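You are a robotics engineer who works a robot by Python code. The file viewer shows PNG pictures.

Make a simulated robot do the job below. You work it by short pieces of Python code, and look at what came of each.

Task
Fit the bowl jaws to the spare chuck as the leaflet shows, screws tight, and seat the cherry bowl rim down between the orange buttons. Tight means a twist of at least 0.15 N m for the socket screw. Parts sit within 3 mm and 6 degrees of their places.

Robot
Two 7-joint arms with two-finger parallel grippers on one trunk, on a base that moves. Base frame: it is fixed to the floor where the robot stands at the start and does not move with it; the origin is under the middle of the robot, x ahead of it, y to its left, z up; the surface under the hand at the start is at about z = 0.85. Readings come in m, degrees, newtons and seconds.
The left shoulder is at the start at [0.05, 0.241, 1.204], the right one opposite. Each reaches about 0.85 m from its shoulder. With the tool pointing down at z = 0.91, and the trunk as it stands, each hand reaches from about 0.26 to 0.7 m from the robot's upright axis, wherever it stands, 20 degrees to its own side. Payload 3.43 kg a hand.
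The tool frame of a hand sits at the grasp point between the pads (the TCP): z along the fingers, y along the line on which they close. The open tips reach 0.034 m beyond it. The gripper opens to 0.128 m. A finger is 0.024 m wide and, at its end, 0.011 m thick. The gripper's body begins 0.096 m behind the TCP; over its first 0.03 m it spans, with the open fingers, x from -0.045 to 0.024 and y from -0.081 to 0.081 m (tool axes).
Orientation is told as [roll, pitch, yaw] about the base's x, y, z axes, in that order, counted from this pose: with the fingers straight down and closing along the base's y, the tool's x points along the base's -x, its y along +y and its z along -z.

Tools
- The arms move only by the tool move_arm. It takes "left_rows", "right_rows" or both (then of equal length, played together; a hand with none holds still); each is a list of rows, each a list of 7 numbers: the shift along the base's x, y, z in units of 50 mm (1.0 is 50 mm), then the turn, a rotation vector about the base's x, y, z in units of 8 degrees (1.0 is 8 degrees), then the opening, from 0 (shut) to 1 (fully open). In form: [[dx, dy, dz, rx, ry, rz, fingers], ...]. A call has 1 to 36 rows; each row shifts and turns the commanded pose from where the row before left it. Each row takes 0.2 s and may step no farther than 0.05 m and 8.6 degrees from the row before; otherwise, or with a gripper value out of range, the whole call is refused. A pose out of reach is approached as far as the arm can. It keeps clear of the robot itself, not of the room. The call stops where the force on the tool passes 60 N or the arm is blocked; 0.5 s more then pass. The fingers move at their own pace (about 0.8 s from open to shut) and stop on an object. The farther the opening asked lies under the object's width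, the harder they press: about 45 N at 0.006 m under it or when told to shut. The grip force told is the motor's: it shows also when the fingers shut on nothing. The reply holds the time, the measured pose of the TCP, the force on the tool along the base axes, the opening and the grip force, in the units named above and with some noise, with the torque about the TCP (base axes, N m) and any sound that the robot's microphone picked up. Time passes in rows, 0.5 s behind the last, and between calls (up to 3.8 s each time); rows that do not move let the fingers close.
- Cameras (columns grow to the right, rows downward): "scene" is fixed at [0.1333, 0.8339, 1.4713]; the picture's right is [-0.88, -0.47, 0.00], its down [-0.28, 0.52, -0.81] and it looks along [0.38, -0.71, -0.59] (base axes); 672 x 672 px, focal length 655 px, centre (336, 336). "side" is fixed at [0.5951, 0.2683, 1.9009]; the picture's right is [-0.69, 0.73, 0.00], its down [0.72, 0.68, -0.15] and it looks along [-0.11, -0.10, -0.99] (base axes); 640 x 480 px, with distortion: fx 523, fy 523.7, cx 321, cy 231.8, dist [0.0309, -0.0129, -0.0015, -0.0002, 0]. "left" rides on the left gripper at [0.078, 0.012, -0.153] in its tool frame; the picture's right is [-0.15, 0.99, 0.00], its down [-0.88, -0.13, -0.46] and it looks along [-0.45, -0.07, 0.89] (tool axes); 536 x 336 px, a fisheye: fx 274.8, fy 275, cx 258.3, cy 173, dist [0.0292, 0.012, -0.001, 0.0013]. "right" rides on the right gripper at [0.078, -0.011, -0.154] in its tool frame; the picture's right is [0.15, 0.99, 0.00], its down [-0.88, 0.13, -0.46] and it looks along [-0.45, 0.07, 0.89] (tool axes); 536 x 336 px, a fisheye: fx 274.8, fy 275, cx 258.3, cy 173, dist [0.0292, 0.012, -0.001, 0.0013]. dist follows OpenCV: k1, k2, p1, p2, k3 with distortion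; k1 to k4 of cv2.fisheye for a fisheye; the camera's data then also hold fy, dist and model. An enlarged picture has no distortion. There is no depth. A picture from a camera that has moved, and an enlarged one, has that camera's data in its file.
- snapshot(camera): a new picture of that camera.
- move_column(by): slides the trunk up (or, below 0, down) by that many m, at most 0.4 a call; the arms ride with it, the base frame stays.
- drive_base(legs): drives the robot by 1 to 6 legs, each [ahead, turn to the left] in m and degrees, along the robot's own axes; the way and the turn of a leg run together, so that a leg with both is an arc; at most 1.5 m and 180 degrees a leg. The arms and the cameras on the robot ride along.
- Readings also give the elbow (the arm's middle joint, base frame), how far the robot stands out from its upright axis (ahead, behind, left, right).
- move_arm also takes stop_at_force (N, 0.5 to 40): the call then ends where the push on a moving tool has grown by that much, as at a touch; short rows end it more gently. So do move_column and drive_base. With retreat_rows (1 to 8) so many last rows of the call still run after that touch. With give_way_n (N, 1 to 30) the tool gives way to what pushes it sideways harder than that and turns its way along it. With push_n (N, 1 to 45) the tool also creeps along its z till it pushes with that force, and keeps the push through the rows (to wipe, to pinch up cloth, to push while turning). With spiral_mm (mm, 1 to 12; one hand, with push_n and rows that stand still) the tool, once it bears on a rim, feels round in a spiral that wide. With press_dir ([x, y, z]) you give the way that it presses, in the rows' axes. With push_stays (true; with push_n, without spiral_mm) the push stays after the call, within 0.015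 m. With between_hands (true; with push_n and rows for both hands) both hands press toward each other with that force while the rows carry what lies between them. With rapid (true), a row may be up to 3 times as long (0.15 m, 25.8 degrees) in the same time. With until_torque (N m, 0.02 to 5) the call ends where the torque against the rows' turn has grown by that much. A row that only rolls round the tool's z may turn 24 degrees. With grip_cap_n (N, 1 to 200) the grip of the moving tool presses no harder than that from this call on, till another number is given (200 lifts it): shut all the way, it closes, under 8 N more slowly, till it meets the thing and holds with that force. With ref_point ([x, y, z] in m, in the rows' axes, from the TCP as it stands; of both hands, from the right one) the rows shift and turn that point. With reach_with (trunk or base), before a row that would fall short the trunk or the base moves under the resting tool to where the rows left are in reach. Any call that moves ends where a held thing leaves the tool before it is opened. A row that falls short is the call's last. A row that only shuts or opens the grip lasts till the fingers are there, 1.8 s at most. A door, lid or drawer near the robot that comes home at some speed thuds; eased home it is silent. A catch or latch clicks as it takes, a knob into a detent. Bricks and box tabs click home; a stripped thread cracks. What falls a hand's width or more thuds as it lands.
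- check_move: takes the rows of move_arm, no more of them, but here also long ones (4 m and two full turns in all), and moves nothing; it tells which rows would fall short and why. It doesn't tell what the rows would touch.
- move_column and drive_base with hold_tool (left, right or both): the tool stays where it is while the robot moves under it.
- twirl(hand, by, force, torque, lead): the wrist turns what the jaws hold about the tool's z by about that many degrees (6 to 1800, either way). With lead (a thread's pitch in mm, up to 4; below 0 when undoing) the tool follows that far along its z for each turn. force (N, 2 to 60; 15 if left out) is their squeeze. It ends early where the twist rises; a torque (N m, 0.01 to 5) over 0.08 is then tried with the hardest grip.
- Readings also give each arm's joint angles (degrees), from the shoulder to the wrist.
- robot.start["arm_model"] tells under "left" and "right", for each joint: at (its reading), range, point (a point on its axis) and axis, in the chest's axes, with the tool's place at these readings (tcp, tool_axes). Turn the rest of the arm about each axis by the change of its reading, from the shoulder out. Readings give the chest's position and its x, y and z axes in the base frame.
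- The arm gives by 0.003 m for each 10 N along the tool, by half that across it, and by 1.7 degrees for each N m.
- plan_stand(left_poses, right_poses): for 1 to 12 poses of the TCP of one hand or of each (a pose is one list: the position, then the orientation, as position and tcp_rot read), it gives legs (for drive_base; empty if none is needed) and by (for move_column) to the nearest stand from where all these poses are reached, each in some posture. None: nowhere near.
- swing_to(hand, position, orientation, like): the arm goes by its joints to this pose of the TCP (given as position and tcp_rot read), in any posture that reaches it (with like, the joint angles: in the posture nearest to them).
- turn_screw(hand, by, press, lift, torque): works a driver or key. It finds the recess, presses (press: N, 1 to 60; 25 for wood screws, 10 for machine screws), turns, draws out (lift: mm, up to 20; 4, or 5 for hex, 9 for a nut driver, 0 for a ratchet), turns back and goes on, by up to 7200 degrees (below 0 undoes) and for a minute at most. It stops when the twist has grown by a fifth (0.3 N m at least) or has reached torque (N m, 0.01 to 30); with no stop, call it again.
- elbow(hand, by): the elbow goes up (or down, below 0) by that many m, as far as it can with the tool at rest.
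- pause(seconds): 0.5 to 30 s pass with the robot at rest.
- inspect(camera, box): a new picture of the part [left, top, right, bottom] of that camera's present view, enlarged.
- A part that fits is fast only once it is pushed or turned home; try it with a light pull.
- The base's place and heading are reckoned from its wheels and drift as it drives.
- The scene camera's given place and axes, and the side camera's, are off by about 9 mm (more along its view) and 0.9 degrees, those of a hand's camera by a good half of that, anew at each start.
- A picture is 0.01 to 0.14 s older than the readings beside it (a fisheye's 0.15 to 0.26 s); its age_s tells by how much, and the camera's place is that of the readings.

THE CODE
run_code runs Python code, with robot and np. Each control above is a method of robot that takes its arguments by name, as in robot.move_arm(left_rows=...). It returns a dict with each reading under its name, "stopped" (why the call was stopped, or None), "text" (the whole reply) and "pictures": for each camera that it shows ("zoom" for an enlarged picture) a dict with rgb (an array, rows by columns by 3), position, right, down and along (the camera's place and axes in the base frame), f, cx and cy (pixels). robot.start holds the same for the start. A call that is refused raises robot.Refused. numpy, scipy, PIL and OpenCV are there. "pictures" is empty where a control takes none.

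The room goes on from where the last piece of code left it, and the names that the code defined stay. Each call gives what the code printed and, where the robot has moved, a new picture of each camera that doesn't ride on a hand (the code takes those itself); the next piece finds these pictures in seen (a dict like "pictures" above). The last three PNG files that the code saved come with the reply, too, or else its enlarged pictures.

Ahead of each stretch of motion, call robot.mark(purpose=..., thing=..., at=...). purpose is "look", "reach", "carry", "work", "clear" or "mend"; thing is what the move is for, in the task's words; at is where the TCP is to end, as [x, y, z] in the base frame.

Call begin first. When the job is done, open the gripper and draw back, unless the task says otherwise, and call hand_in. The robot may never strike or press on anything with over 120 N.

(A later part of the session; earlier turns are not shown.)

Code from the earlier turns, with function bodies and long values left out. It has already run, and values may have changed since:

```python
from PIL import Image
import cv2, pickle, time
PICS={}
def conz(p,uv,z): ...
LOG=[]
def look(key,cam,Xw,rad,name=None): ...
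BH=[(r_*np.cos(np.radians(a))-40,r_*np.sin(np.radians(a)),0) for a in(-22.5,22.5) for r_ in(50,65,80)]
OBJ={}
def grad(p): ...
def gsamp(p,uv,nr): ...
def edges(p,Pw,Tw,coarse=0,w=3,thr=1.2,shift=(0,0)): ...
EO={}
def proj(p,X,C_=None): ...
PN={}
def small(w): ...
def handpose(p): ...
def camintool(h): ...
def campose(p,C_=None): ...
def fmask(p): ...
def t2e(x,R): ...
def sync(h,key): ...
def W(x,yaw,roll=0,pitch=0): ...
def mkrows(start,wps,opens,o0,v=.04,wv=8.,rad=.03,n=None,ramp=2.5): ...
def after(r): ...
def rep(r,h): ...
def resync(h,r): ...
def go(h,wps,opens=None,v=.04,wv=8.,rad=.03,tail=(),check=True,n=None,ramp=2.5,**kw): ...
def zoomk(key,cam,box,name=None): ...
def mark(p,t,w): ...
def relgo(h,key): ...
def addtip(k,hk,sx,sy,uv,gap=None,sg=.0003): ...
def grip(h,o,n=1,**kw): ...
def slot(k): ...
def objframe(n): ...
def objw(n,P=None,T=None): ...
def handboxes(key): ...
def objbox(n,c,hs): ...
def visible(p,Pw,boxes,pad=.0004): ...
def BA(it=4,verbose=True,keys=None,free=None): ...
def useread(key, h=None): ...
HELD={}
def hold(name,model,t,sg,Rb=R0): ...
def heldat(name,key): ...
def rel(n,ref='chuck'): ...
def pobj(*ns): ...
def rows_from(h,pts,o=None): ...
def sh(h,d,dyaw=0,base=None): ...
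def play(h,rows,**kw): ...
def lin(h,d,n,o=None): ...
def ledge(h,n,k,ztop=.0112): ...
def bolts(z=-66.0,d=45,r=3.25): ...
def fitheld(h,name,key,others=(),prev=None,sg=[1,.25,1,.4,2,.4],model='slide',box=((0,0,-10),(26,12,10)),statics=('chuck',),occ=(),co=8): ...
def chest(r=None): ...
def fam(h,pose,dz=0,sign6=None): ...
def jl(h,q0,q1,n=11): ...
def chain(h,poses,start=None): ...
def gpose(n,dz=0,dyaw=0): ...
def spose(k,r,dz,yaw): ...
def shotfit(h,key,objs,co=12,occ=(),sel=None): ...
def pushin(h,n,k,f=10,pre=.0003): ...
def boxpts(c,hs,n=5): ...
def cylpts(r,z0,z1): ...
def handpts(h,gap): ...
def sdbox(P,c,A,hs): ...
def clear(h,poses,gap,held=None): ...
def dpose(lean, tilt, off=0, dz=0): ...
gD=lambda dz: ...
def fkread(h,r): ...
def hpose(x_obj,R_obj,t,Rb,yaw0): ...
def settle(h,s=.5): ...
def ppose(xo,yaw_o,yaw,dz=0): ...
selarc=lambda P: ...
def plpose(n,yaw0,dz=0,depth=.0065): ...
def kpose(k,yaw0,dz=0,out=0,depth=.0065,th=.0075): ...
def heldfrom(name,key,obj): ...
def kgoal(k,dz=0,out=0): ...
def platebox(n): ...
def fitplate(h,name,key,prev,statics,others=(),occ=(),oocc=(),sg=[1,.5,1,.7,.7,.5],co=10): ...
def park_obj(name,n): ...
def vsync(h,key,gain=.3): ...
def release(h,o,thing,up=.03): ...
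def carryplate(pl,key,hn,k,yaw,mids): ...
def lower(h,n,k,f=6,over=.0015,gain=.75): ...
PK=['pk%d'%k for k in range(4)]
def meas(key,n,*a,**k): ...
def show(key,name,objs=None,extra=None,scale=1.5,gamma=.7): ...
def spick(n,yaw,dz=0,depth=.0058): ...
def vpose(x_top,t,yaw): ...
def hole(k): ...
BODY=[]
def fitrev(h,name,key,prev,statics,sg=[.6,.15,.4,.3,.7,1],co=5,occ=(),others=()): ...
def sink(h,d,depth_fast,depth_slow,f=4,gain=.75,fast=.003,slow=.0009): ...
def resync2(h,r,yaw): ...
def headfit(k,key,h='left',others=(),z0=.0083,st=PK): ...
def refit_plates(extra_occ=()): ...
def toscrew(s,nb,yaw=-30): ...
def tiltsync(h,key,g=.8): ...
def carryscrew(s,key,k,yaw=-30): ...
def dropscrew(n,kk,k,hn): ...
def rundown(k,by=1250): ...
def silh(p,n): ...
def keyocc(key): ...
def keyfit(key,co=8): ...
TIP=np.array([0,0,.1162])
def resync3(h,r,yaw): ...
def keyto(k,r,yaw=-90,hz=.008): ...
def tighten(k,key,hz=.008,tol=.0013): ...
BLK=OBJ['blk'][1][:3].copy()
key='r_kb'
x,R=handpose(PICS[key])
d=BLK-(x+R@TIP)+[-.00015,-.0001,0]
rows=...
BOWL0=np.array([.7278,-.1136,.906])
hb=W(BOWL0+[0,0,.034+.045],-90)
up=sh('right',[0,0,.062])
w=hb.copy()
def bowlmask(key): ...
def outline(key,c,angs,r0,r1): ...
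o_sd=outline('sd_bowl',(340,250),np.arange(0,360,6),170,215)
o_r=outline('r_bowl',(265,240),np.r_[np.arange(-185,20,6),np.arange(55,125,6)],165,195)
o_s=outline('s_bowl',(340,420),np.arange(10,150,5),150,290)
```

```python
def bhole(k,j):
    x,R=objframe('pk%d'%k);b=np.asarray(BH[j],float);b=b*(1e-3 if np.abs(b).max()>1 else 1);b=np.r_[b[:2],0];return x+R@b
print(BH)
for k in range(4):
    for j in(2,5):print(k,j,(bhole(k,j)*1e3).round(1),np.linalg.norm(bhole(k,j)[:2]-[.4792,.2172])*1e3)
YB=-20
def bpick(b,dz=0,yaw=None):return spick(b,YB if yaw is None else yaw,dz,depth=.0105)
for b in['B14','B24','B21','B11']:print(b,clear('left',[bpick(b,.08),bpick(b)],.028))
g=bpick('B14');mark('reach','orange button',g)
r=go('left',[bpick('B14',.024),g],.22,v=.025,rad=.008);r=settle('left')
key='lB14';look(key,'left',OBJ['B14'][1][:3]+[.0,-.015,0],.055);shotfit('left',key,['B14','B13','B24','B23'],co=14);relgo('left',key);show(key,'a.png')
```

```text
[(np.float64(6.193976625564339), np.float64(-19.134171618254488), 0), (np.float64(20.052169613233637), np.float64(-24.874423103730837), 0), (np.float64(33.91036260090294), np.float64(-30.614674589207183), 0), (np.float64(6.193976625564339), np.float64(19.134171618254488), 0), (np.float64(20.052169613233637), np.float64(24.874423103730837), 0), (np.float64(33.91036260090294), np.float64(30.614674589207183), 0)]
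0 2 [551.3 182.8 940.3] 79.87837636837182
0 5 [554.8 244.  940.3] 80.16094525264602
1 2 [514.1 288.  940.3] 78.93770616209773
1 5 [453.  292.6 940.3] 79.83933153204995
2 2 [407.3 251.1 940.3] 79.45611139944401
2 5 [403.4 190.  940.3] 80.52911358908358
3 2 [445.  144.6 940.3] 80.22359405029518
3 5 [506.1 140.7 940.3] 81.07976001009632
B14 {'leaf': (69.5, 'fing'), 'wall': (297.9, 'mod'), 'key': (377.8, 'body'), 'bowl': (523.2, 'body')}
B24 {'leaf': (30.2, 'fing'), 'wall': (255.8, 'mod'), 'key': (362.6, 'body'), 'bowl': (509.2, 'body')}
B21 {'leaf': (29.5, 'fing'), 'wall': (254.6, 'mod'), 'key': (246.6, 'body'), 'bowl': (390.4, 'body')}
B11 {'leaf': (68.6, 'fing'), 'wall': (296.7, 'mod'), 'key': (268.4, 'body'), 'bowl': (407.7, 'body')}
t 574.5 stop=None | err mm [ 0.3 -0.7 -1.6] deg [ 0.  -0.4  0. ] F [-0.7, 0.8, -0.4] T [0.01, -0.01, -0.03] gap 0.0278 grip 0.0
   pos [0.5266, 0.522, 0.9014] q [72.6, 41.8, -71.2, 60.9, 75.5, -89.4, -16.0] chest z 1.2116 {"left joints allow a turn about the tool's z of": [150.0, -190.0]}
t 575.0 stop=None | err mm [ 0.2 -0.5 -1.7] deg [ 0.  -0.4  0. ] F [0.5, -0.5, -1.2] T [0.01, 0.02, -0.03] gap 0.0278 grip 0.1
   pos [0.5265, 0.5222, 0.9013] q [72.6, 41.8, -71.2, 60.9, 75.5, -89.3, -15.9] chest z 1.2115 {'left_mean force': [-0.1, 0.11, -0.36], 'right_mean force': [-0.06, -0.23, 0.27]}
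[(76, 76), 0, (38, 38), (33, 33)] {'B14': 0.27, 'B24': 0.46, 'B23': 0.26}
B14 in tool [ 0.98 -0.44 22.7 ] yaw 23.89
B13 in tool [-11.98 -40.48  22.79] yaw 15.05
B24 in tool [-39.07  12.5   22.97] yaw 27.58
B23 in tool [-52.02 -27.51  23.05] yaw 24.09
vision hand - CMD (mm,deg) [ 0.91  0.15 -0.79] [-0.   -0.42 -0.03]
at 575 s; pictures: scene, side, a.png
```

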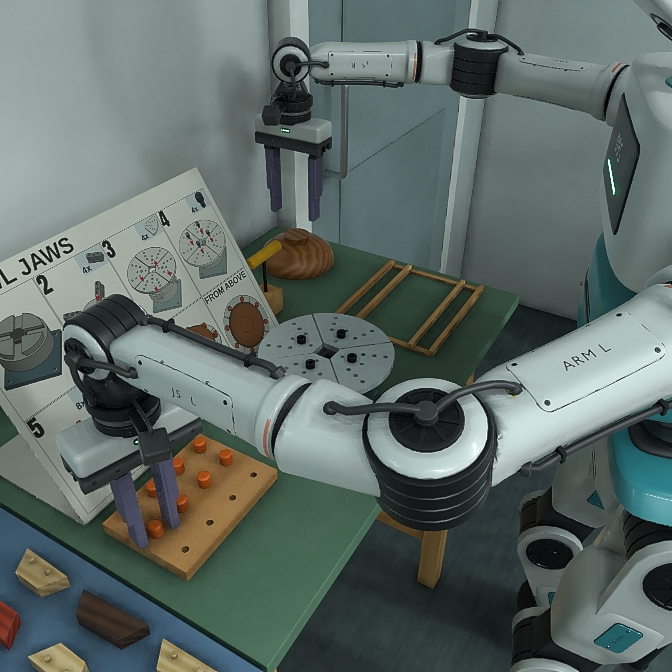

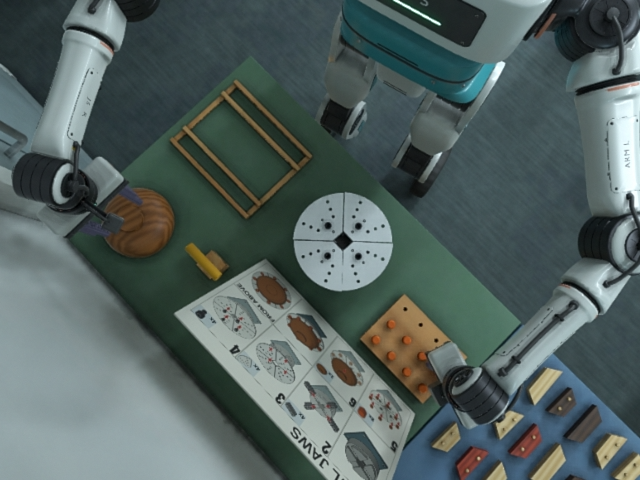

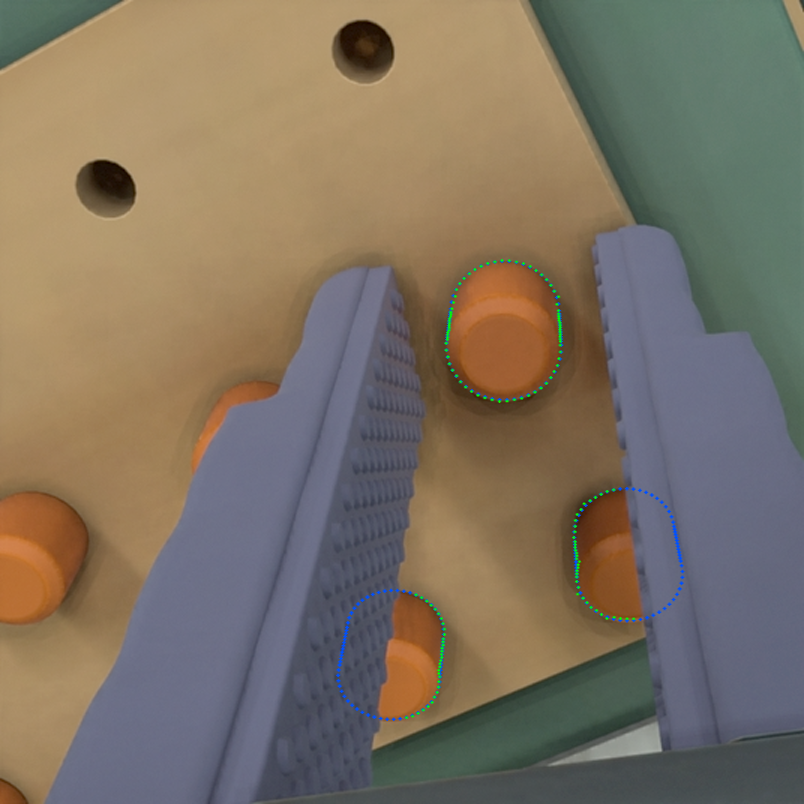

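```python
def btnocc():return [objbox(s,(0,0,-7),(8.5,8.5,8)) for s in OBJ if s[:3]=='btn']
def carrybtn(b,key,k,j,hov=.016,yaw=None):
    yaw=YB if yaw is None else yaw
    x,R=handpose(PICS[key]);t=R.T@(OBJ[b][1][:3]-x)
    tiltsync('left',key);vsync('left',key,.3)
    if abs(t[1])>.0016:
        d=R@np.array([t[0],t[1],0])*.6;play('left',lin('left',[d[0],d[1],0],1,o=.17));t[0]*=.2
    t[1]=-.0003
    r=grip('left',0.);assert .012<r['left_finger_gap']<.018
    H=bhole(k,j);tg=vpose(H+[0,0,.0148+hov],t,yaw);mark('carry','orange button',vpose(H+[0,0,.0148],t,yaw))
    w0=sh('left',[0,0,.035]);w1=sh('left',[0,-.03,.105]);w1[3:5]=0;w1[5]=(w1[5]+tg[5])/2;w2=tg.copy();w2[2]+=.02
    r=go('left',[w0,w1,w2,tg],0.,v=.032,rad=[.014,.04,.014]);r=settle('left')
    kk='lb%d%d'%(k,j);look(kk,'left',H*.7+slot(0)[0]*.3+[0,0,.01],.065)
    n=fitrev('left','h'+b,kk,('button',t),PK,occ=btnocc());print('top over hole',(objframe(n)[0]-H)*1e3);show(kk,'a.png');return n,kk
n,kk=carrybtn('B14',key,1,2)
look('s_b1','scene',bhole(1,2)+[0,0,.015],.025,'b.png')
```

```text
vision hand - CMD (mm,deg) [ 0.91  0.15 -0.79] [-0.   -0.08 -0.03]
t 575.7 stop=None | err mm [-0.1 -0.6 -1.5] deg [ 0.  -0.1  0. ] F [0.5, 0.1, -0.1] T [0.01, 0.0, 0.01] gap 0.0144 grip 45.1
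   pos [0.5265, 0.5221, 0.9013] q [72.5, 41.8, -71.2, 60.9, 75.5, -89.3, -15.9] chest z 1.2115 {'left_mean force': [-0.16, 0.07, -0.24], 'right_mean force': [0.27, 0.2, 0.21], "left joints allow a turn about the tool's z of": [150.0, -190.0]}
t 578.7 stop=None | err mm [ 0.6 -0.4  0.1] deg [-0.3 -0.2 -0.1] F [0.7, 0.1, 0.0] T [0.04, 0.03, 0.0] gap 0.0144 grip 44.8
   pos [0.5131, 0.2915, 0.9939] q [81.0, 29.0, -73.7, 86.5, 81.4, -101.0, 22.7] chest z 1.2132 {"left joints allow a turn about the tool's z of": [190.0, -150.0]}
t 579.2 stop=None | err mm [ 0.6 -0.4  0.2] deg [-0.4 -0.2 -0.1] F [-0.4, 0.0, 0.4] T [-0.02, -0.03, -0.02] gap 0.0144 grip 44.7
   pos [0.5131, 0.2915, 0.994] q [81.0, 29.0, -73.7, 86.4, 81.4, -101.0, 22.6] chest z 1.2132 {'left_mean force': [0.07, 0.08, 0.17], 'right_mean force': [-0.09, 0.19, -0.12]}
[(25, 25), (66, 66), (77, 78), (29, 31), (19, 21)] {'hB14@lb12': 0.23, 'pk0': 0.25, 'pk1': 0.26, 'pk2': 0.25, 'pk3': 0.25}
held [ 1.   -0.27 22.64 -0.03  0.29  0.  ]
vision hand - CMD (mm,deg) [ 0.81 -0.92  0.18] [-0.31 -0.15 -0.02]
top over hole [ 0.8018 -1.0232 31.0452]
at 579 s; pictures: scene, side, a.png, b.png
```

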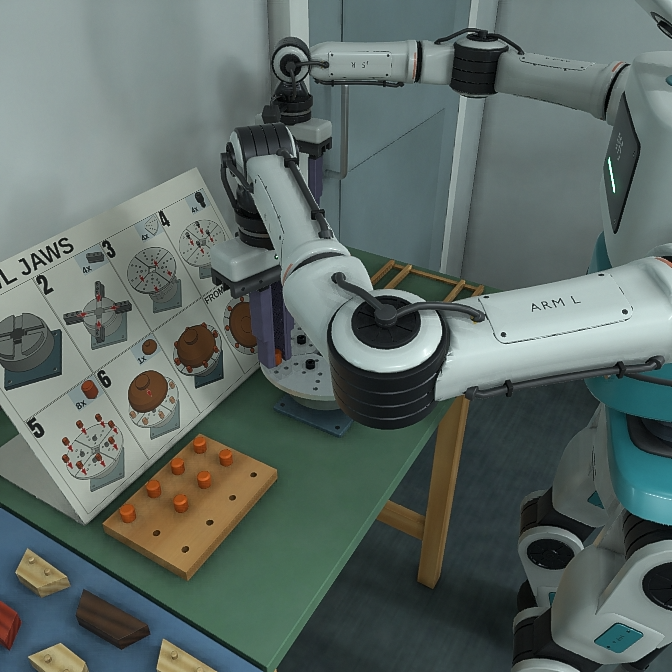

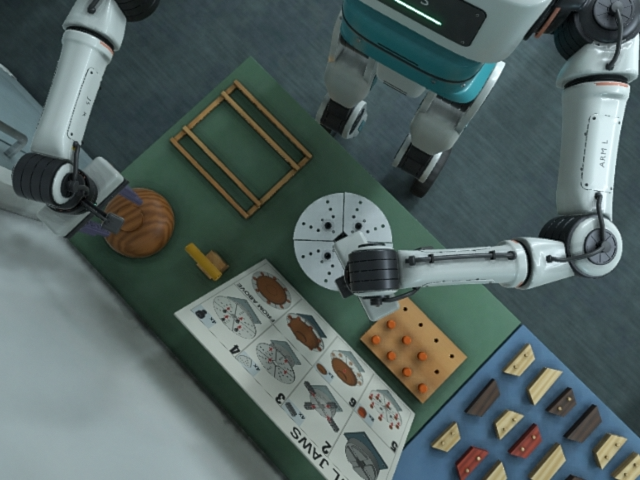

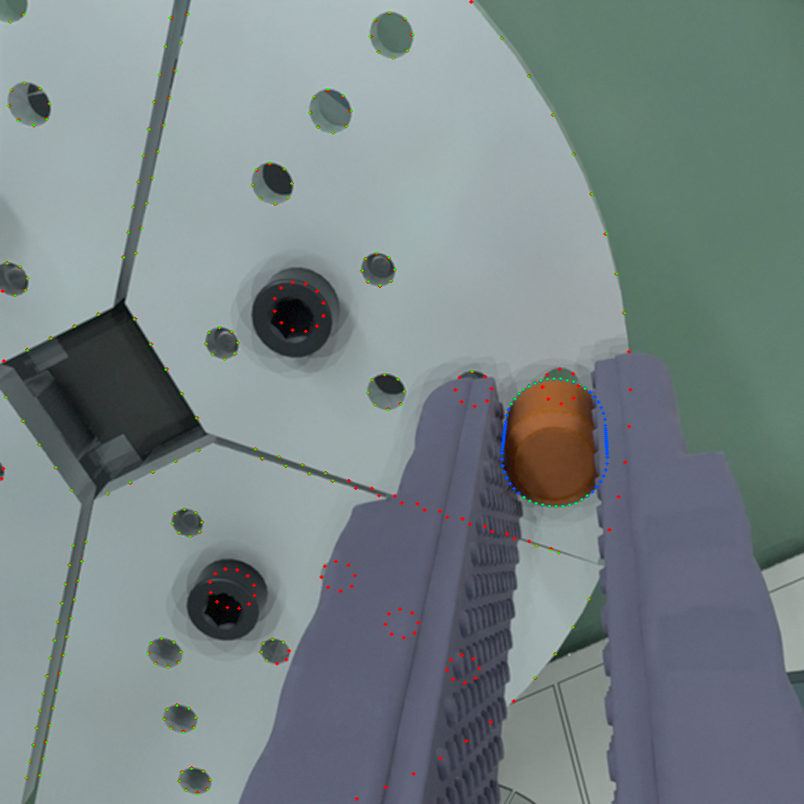

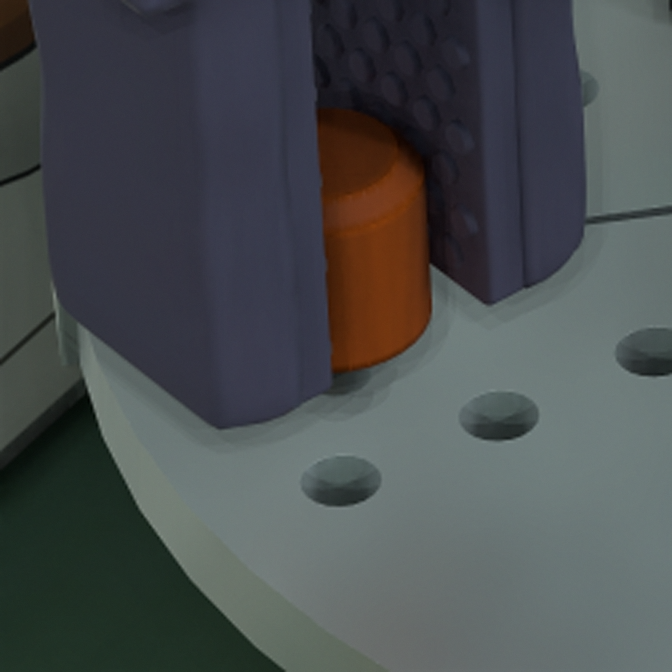

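```python
vsync('left',kk);H=bhole(1,2);d=H-objframe(n)[0]
r=sink('left',d,-d[2]-.0148-.0085,.0105,f=5)
print([l for l in r['text'].split('\n') if 'sound' in l or 'click' in l or 'heard' in l])
r=settle('left')
kk2=kk+'b';look(kk2,'left',H*.7+slot(0)[0]*.3+[0,0,.005],.065)
n2=fitrev('left','hB14',kk2,'hB14',PK);print('top over hole',(objframe(n2)[0]-H)*1e3);show(kk2,'a.png')
look('s_b1b','scene',H+[0,0,.01],.025,'b.png')
```

```text
vision hand - CMD (mm,deg) [ 0.81 -0.92  0.18] [-0.31 -0.15 -0.02]
t 582.1 stop=stopped in row 12 (left hand): the force on the tool changed by as much as was asked; the commanded pose now lies on the row's line, as far along as the tool got | err mm [0.  0.8 7.1] deg [-0.4 -0.2 -0.1] F [0.3, 0.5, -0.9] T [-0.02, -0.02, 0.01] gap 0.0144 grip 45.1
   pos [0.5121, 0.2932, 0.9827] q [79.8, 29.4, -74.0, 86.8, 80.6, -100.0, 22.5] chest z 1.2132 {"left joints allow a turn about the tool's z of": [190.0, -150.0], 'stopped in row 12 (left hand)': "the force on the tool changed by as much as was asked; the commanded pose now lies on the row's line, as far along as the tool got"}
[]
t 582.6 stop=None | err mm [-0.4  0.7  1.6] deg [-0.3 -0.2 -0.1] F [0.4, -0.2, -0.6] T [-0.02, -0.01, 0.02] gap 0.0144 grip 45.3
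   pos [0.5117, 0.2939, 0.9843] q [79.8, 29.5, -74.0, 87.0, 80.6, -100.0, 22.5] chest z 1.2132 {'left_mean force': [-0.27, -0.08, -0.17], 'right_mean force': [0.32, -0.08, 0.04]}
[(24, 24), (65, 66), (74, 78), (23, 25), (18, 18)] {'hB14@lb12b': 0.02, 'pk0': 0.24, 'pk1': 0.55, 'pk2': 0.29, 'pk3': 0.25}
held [ 1.06 -0.32 22.55  0.    0.2  -0.  ]
vision hand - CMD (mm,deg) [ 0.31 -0.66  0.84] [-0.26 -0.14 -0.08]
top over hole [-0.1155  0.4973 20.658 ]
at 583 s; pictures: scene, side, a.png, b.png
```

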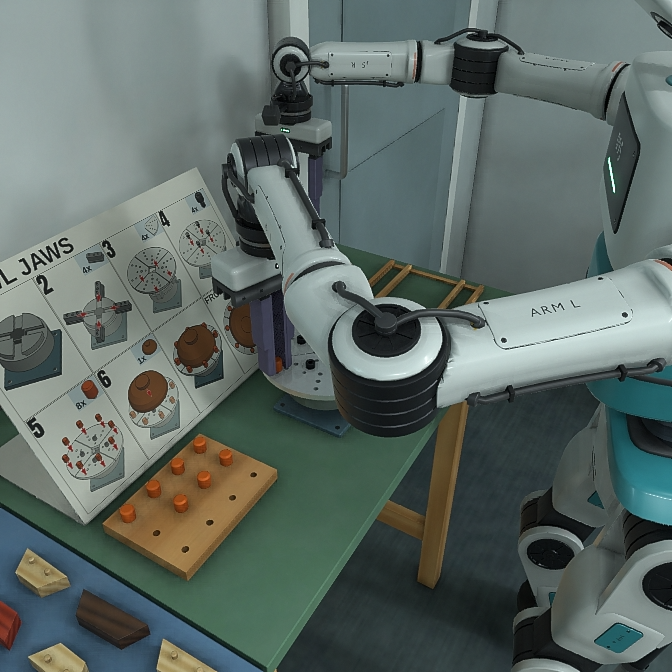

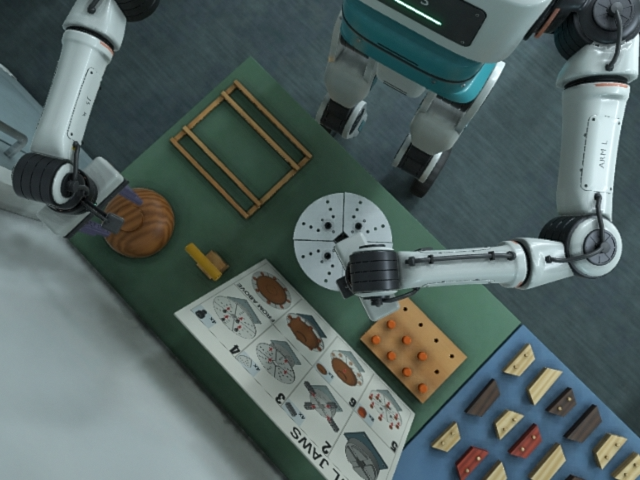

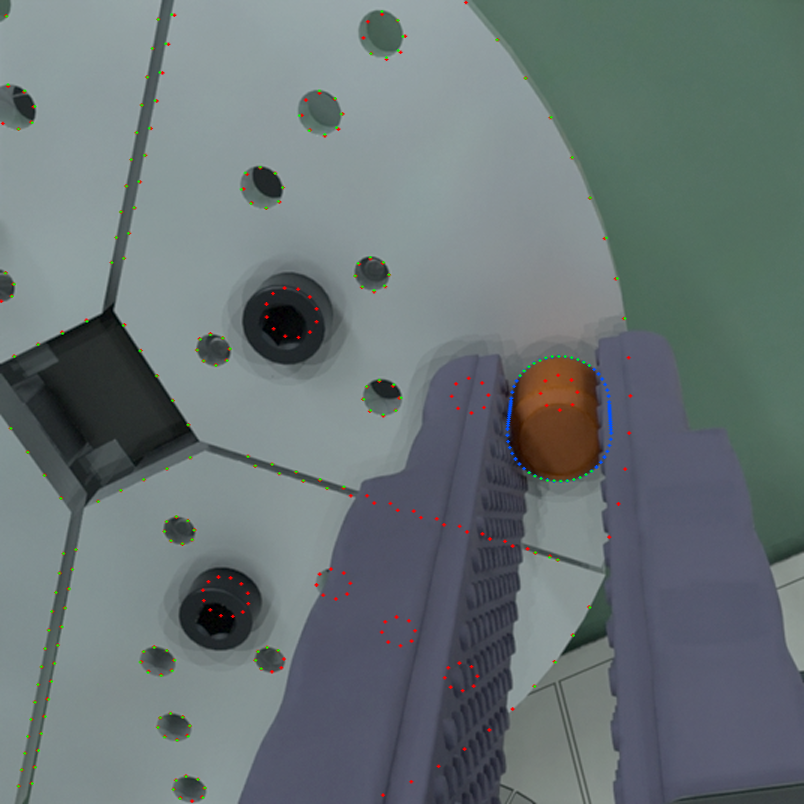

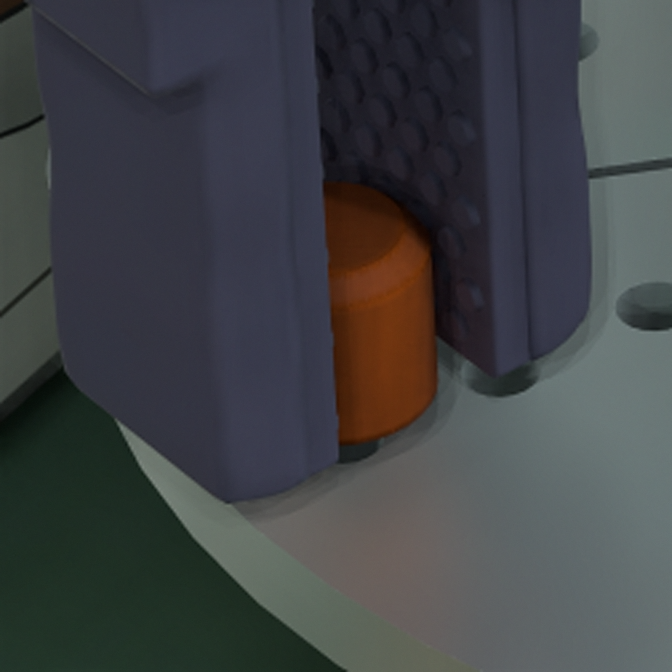

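```python
kk3=kk+'c';look(kk3,'left',H*.7+slot(0)[0]*.3+[0,0,.005],.065)
# let plate 1 float
old=OBJ['pk1'][1].copy()
OBJ['tmp1']=['plate',old.copy()]
useread(kk3);hold('hB14','button',HELD['hB14'][1][:3].copy(),[.6,.15,.4,.3,.7,1]);n3=heldat('hB14',kk3)
for it in range(4):
    B=[objbox(n3,(0,0,-10),(8.5,8.5,11))]+BODY
    o=[meas(kk3,n3,4 if it==0 else 0)]+[meas(kk3,s,4 if it==0 else 0,3,occ=B) for s in['pk0','tmp1','pk2','pk3']]
    st=BA(3,False,keys=[kk3],free=[HELD['hB14'][1],PN[PICS[kk3]['shot']],OBJ['tmp1'][1]])
print(st,(OBJ['tmp1'][1]-old)*[1e3,1e3,1e3,57.3])
x,R=objframe('tmp1');H2=x+R@(np.array(BH[2])*1e-3);print((H2-H)*1e3,(objframe(n3)[0]-H2)*1e3)
xb,Rb=objframe(n3);a=np.arange(24)*np.pi/12
ring=lambda c,r_:c+np.c_[r_*np.cos(a),r_*np.sin(a),0*a]
look('s_b1c','scene',H+[0,0,.005],.017)
show('s_b1c','b.png',objs=['tmp1',n3],extra=ring(xb+Rb@[0,0,-.0213],.0028));show(kk3,'a.png')
print(LOG[-2]['text'])
```

```text
{('lb12c', 'hB14@lb12c'): np.float64(0.2230303558617559), ('lb12c', 'pk0'): np.float64(0.35303466525111377), ('lb12c', 'tmp1'): np.float64(0.2654276875292636), ('lb12c', 'pk2'): np.float64(0.26414895031636415), ('lb12c', 'pk3'): np.float64(0.2641930946011972)} [-0.2689  0.397   0.6971  0.7504]
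[-0.6845  0.8273  0.6971] [ 0.3845 -0.1185 20.2127]
t: 582.1
left_position: [0.5121, 0.2932, 0.9827]
left_tcp_rot: [-0.4, -0.2, -19.7]
left_ft_force: [0.3, 0.5, -0.9]
left_torque: [-0.02, -0.02, 0.01]
left_finger_gap: 0.0144
left_grasp_force: 45.1
left_joint angles: [79.8, 29.4, -74.0, 86.8, 80.6, -100.0, 22.5]
left_elbow: [0.2796, 0.4764, 1.1701]
right_position: [0.7285, -0.1069, 0.9839]
right_tcp_rot: [0.3, 0.1, -90.1]
right_ft_force: [0.3, -0.6, -0.3]
right_torque: [0.0, 0.03, 0.05]
right_finger_gap: 0.0699
right_grasp_force: 0.0
right_joint angles: [90.7, 27.1, -90.1, 44.3, -89.8, 90.4, -59.5]
right_elbow: [0.4565, -0.2437, 1.2172]
left joints allow a turn about the tool's z of: [190.0, -150.0]
trunk travel left (down, up): [-0.384, 0.017]
robot x, y, heading: [0.0488, 0.0363, 13.2]
stands out: [0.697, 0.28, 0.446, 0.42]
chest position: [0.0478, 0.0358, 1.2132]
chest axes: [[0.973, 0.2307, -0.0001], [-0.2307, 0.973, -0.0001], [0.0001, 0.0001, 1.0]]
stopped in row 12 (left hand): the force on the tool changed by as much as was asked; the commanded pose now lies on the row's line, as far along as the tool got
at 583 s; pictures: b.png, a.png
```

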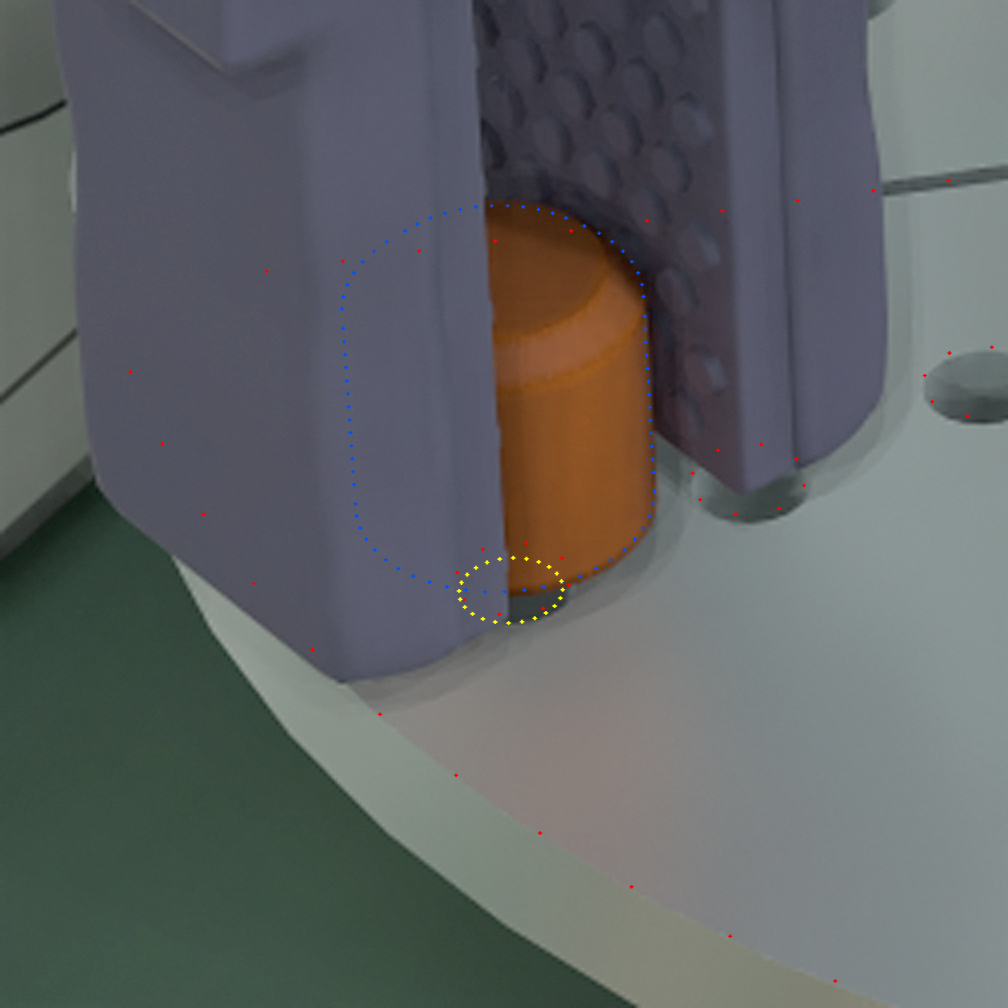

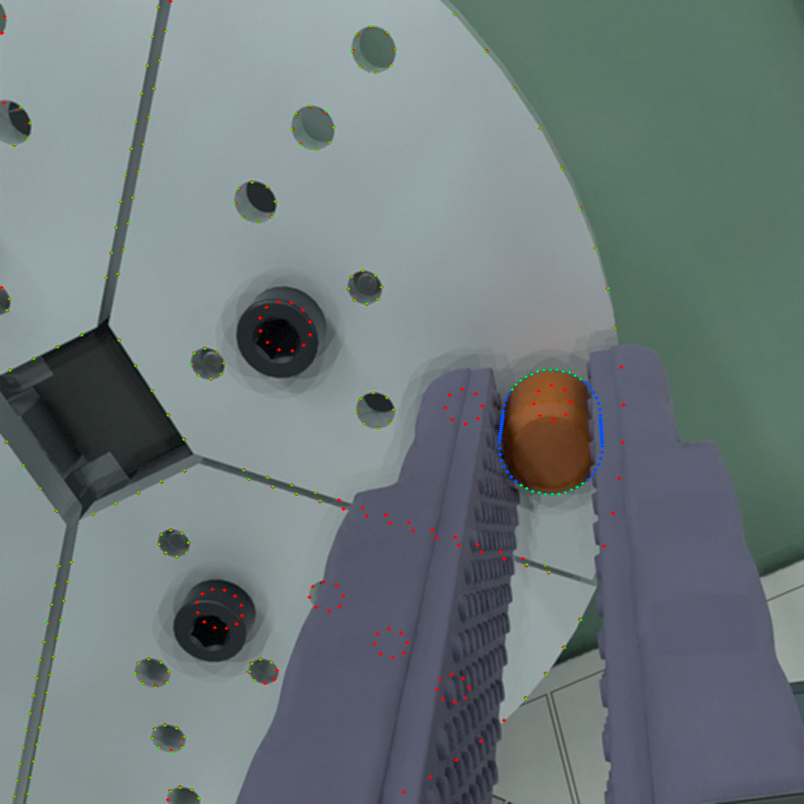

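```python
mark('work','orange button',sh('left',[0,0,-.006]))
r=robot.move_arm(left_rows=[[0,0,0,0,0,0,0.]]*8,push_n=15);after(r)
print([l for l in r['text'].split('\n') if not l.startswith('right')])
look('s_b1d','scene',H+[0,0,.005],.017,'b.png')
```

```text
['t: 584.3', 'left_position: [0.5119, 0.2939, 0.9776]', 'left_tcp_rot: [0.0, -0.5, -19.5]', 'left_ft_force: [0.7, 2.0, 15.0]', 'left_mean force: [0.21, 1.17, 11.9]', 'left_torque: [0.06, 0.11, -0.02]', 'left_finger_gap: 0.0144', 'left_grasp_force: 44.9', 'left_joint angles: [79.1, 29.4, -74.1, 86.8, 79.8, -99.4, 22.3]', 'left_elbow: [0.2778, 0.4766, 1.1666]', "left joints allow a turn about the tool's z of: [190.0, -150.0]", 'trunk travel left (down, up): [-0.384, 0.017]', 'robot x, y, heading: [0.0488, 0.0363, 13.2]', 'stands out: [0.696, 0.28, 0.446, 0.42]', 'chest position: [0.0482, 0.035, 1.2131]', 'chest axes: [[0.973, 0.2306, 0.0012], [-0.2306, 0.973, 0.0002], [-0.0011, -0.0005, 1.0]]']
at 584 s; pictures: scene, side, b.png
```

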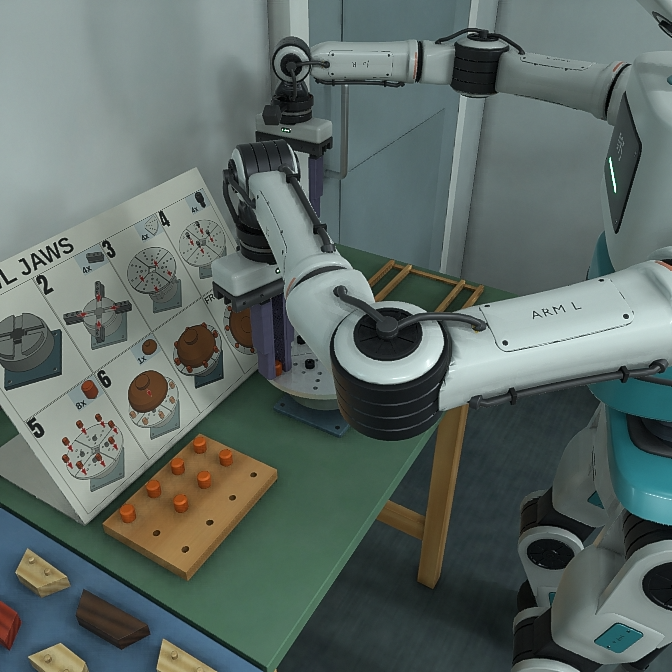

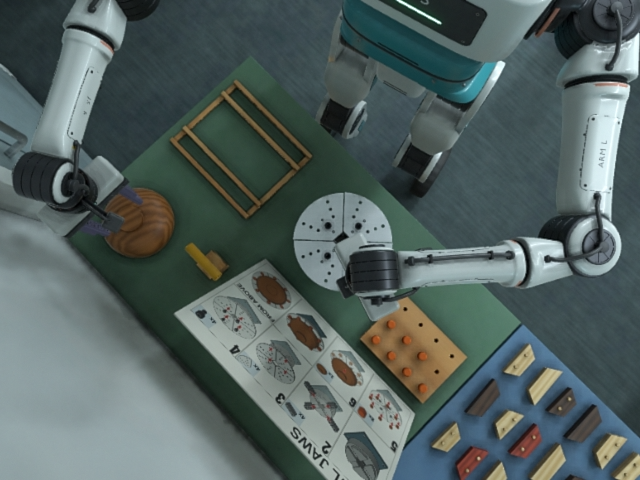

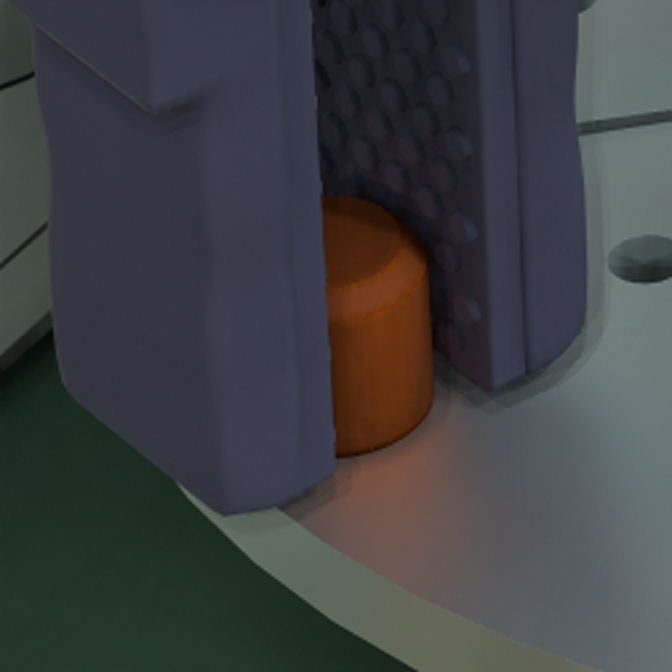

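```python
def btnmeas(b,k,j,key,pic='a.png'):
    H=bhole(k,j);look(key,'left',H*.7+slot(0)[0]*.3+[0,0,.005],.065)
    tm='tmp_'+key;old=OBJ['pk%d'%k][1].copy();OBJ[tm]=['plate',old.copy()]
    useread(key);hn='h'+b+key;hold(hn,'button',HELD['h'+b][1][:3].copy(),[.6,.15,.8,.3,.7,1]);n3=heldat(hn,key)
    for it in range(4):
        B=[objbox(n3,(0,0,-10),(8.5,8.5,11))]+BODY+btnocc()
        o=[meas(key,n3,4 if it==0 else 0)]+[meas(key,s if s!='pk%d'%k else tm,5 if it==0 else 0,3,occ=B) for s in PK]
        st=BA(3,False,keys=[key],free=[HELD[hn][1],PN[PICS[key]['shot']],OBJ[tm][1]])
    x,R=objframe(tm);H2=x+R@(np.array(BH[j])*1e-3)
    print([float(round(v,2)) for v in st.values()],'plate moved',((OBJ[tm][1]-old)*[1e3,1e3,1e3,57.3]).round(2),'hole moved',((H2-H)*1e3).round(2),'top over hole',((objframe(n3)[0]-H2)*1e3).round(2),'held',(HELD[hn][1][:3]*1e3).round(2))
    show(key,pic)
    for e in [e for e in EO if e[0]==key]:del EO[e]
    return objframe(n3)[0],H2
r=settle('left')
btnmeas('B14',1,2,'lb12e')
```

```text
t 584.8 stop=None | err mm [-0.2  0.6 -5.1] deg [ 0.  -0.5  0.1] F [1.2, 1.0, 15.0] T [0.01, 0.09, -0.03] gap 0.0144 grip 45.1
   pos [0.5119, 0.2938, 0.9776] q [79.1, 29.4, -74.1, 86.8, 79.8, -99.4, 22.3] chest z 1.2131 {'left_mean force': [0.09, 1.42, 15.3], 'right_mean force': [-0.22, -0.01, 0.19]}
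[0.23, 0.24, 0.28, 0.48, 0.24] plate moved [0.54 0.16 0.55 1.04] hole moved [-0.04  0.75  0.55] top over hole [ 0.04  0.11 14.  ] held [ 1.08 -0.27 22.41]
at 585 s; pictures: scene, side, a.png
```

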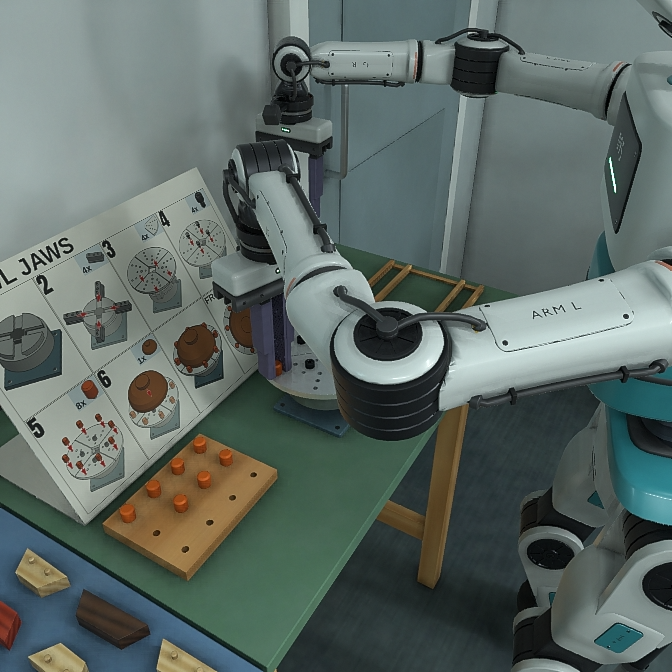

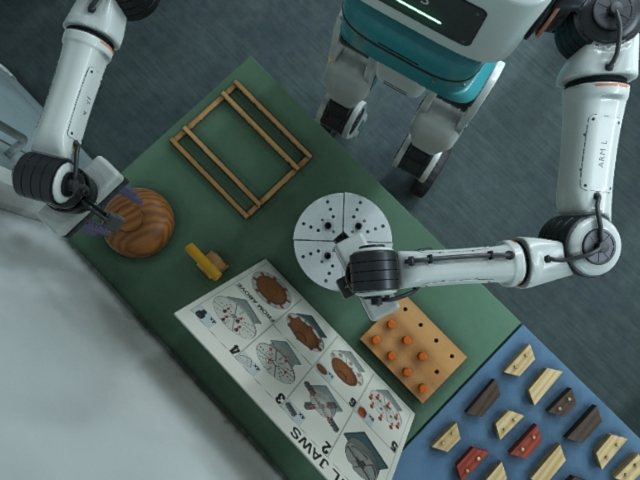

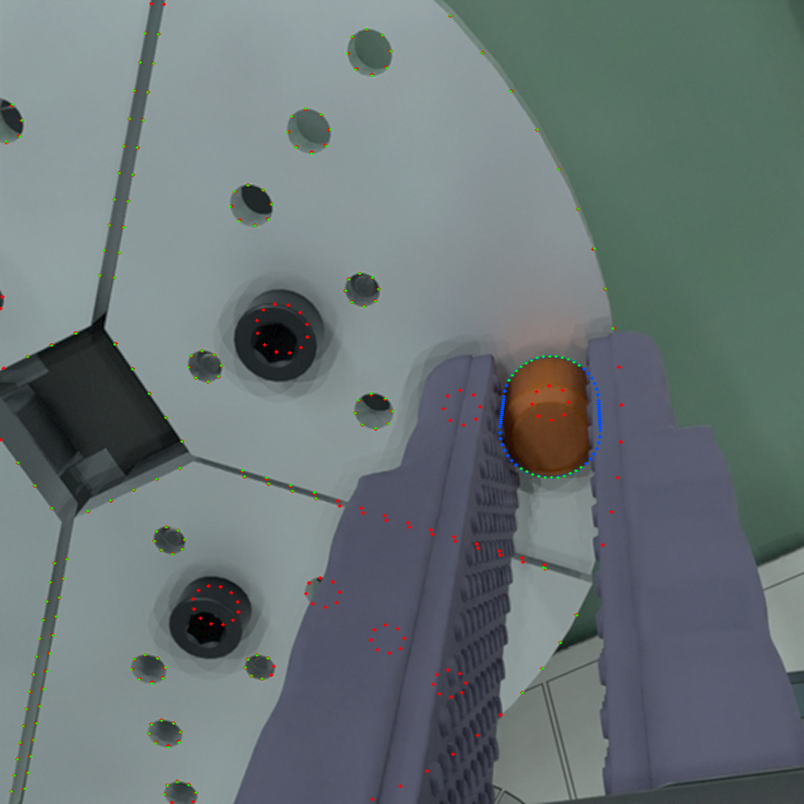

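```python
r=robot.move_arm(left_rows=lin('left',[0,0,.0063],3)+lin('left',[0,0,0],3));after(r)
print([l for l in r['text'].split('\n') if not l.startswith('right')][:9])
btnmeas('B14',1,2,'lb12f');look('s_b1e','scene',H+[0,0,.005],.017,'b.png')
```

```text
['t: 586.1', 'left_position: [0.5115, 0.2941, 0.9779]', 'left_tcp_rot: [-0.3, -0.2, -19.6]', 'left_ft_force: [0.1, 0.2, 1.8]', 'left_mean force: [0.3, -0.1, 2.41]', 'left_torque: [-0.02, -0.02, 0.02]', 'left_finger_gap: 0.0144', 'left_grasp_force: 44.9', 'left_joint angles: [79.1, 29.5, -74.0, 86.9, 80.0, -99.6, 22.3]']
[0.07, 0.27, 0.43, 0.25, 0.24] plate moved [-0.03  0.63  0.92  0.89] hole moved [-0.53  1.14  0.92] top over hole [ 0.01  0.17 14.16] held [ 1.14 -0.3  22.38]
at 586 s; pictures: scene, side, a.png, b.png
```

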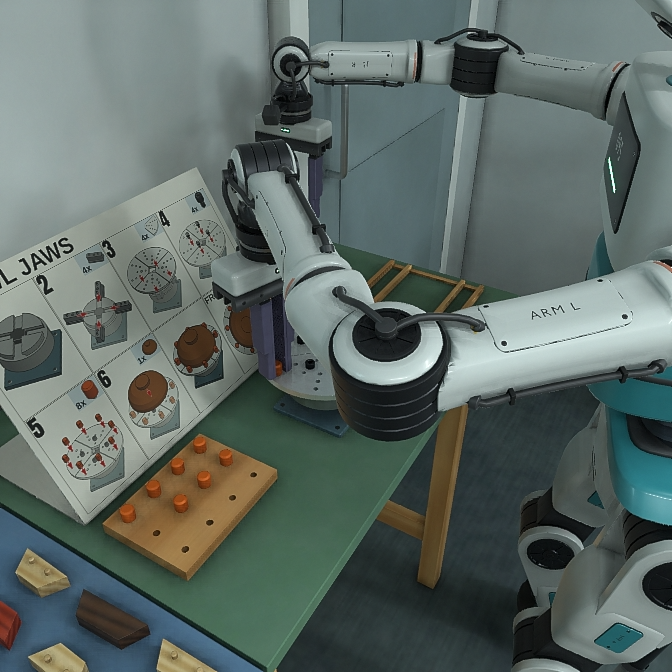

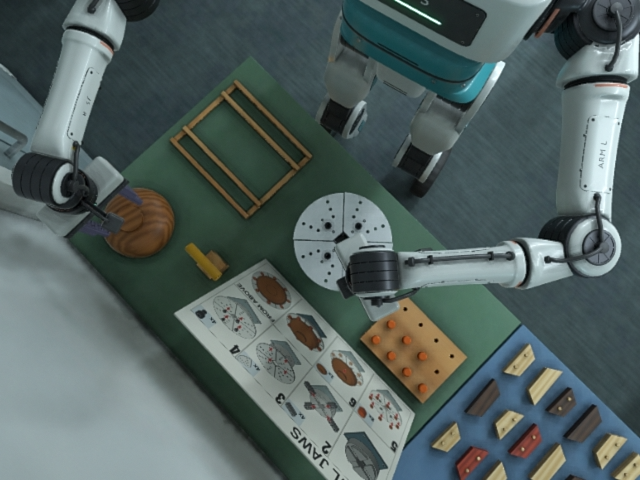

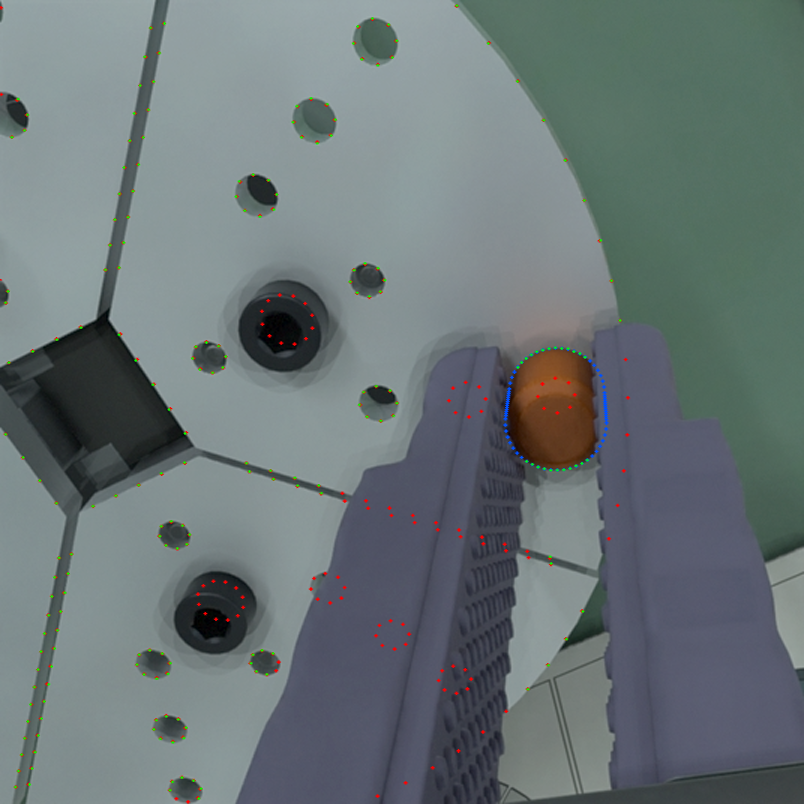

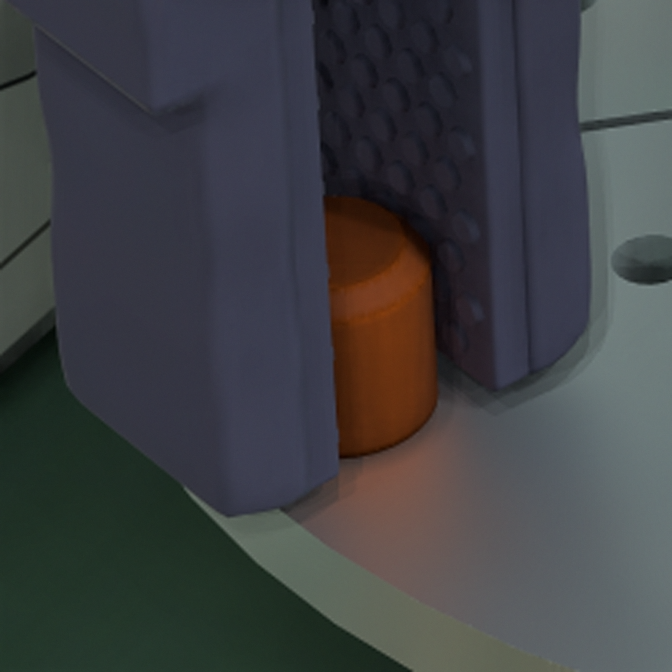

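```python
r=robot.move_arm(left_rows=lin('left',[0,0,.0035],2)+lin('left',[0,0,0],4));after(r)
print([l for l in r['text'].split('\n') if not l.startswith('right')][:9])
btnmeas('B14',1,2,'lb12g');look('s_b1f','scene',H+[0,0,.005],.017,'b.png')
```

```text
['t: 587.4', 'left_position: [0.512, 0.293, 0.9816]', 'left_tcp_rot: [-0.2, -0.2, -19.6]', 'left_ft_force: [0.5, 0.4, -0.6]', 'left_mean force: [-0.39, 0.05, -0.06]', 'left_torque: [0.01, -0.04, -0.01]', 'left_finger_gap: 0.0144', 'left_grasp_force: 45.0', 'left_joint angles: [79.3, 29.6, -73.8, 87.1, 80.2, -99.9, 22.4]']
[0.22, 0.24, 0.26, 0.26, 0.01] plate moved [-0.06  0.4   0.4   2.03] hole moved [-1.19  1.56  0.4 ] top over hole [ 0.13  0.2  17.21] held [ 1.14 -0.3  22.35]
at 587 s; pictures: scene, side, a.png, b.png
```

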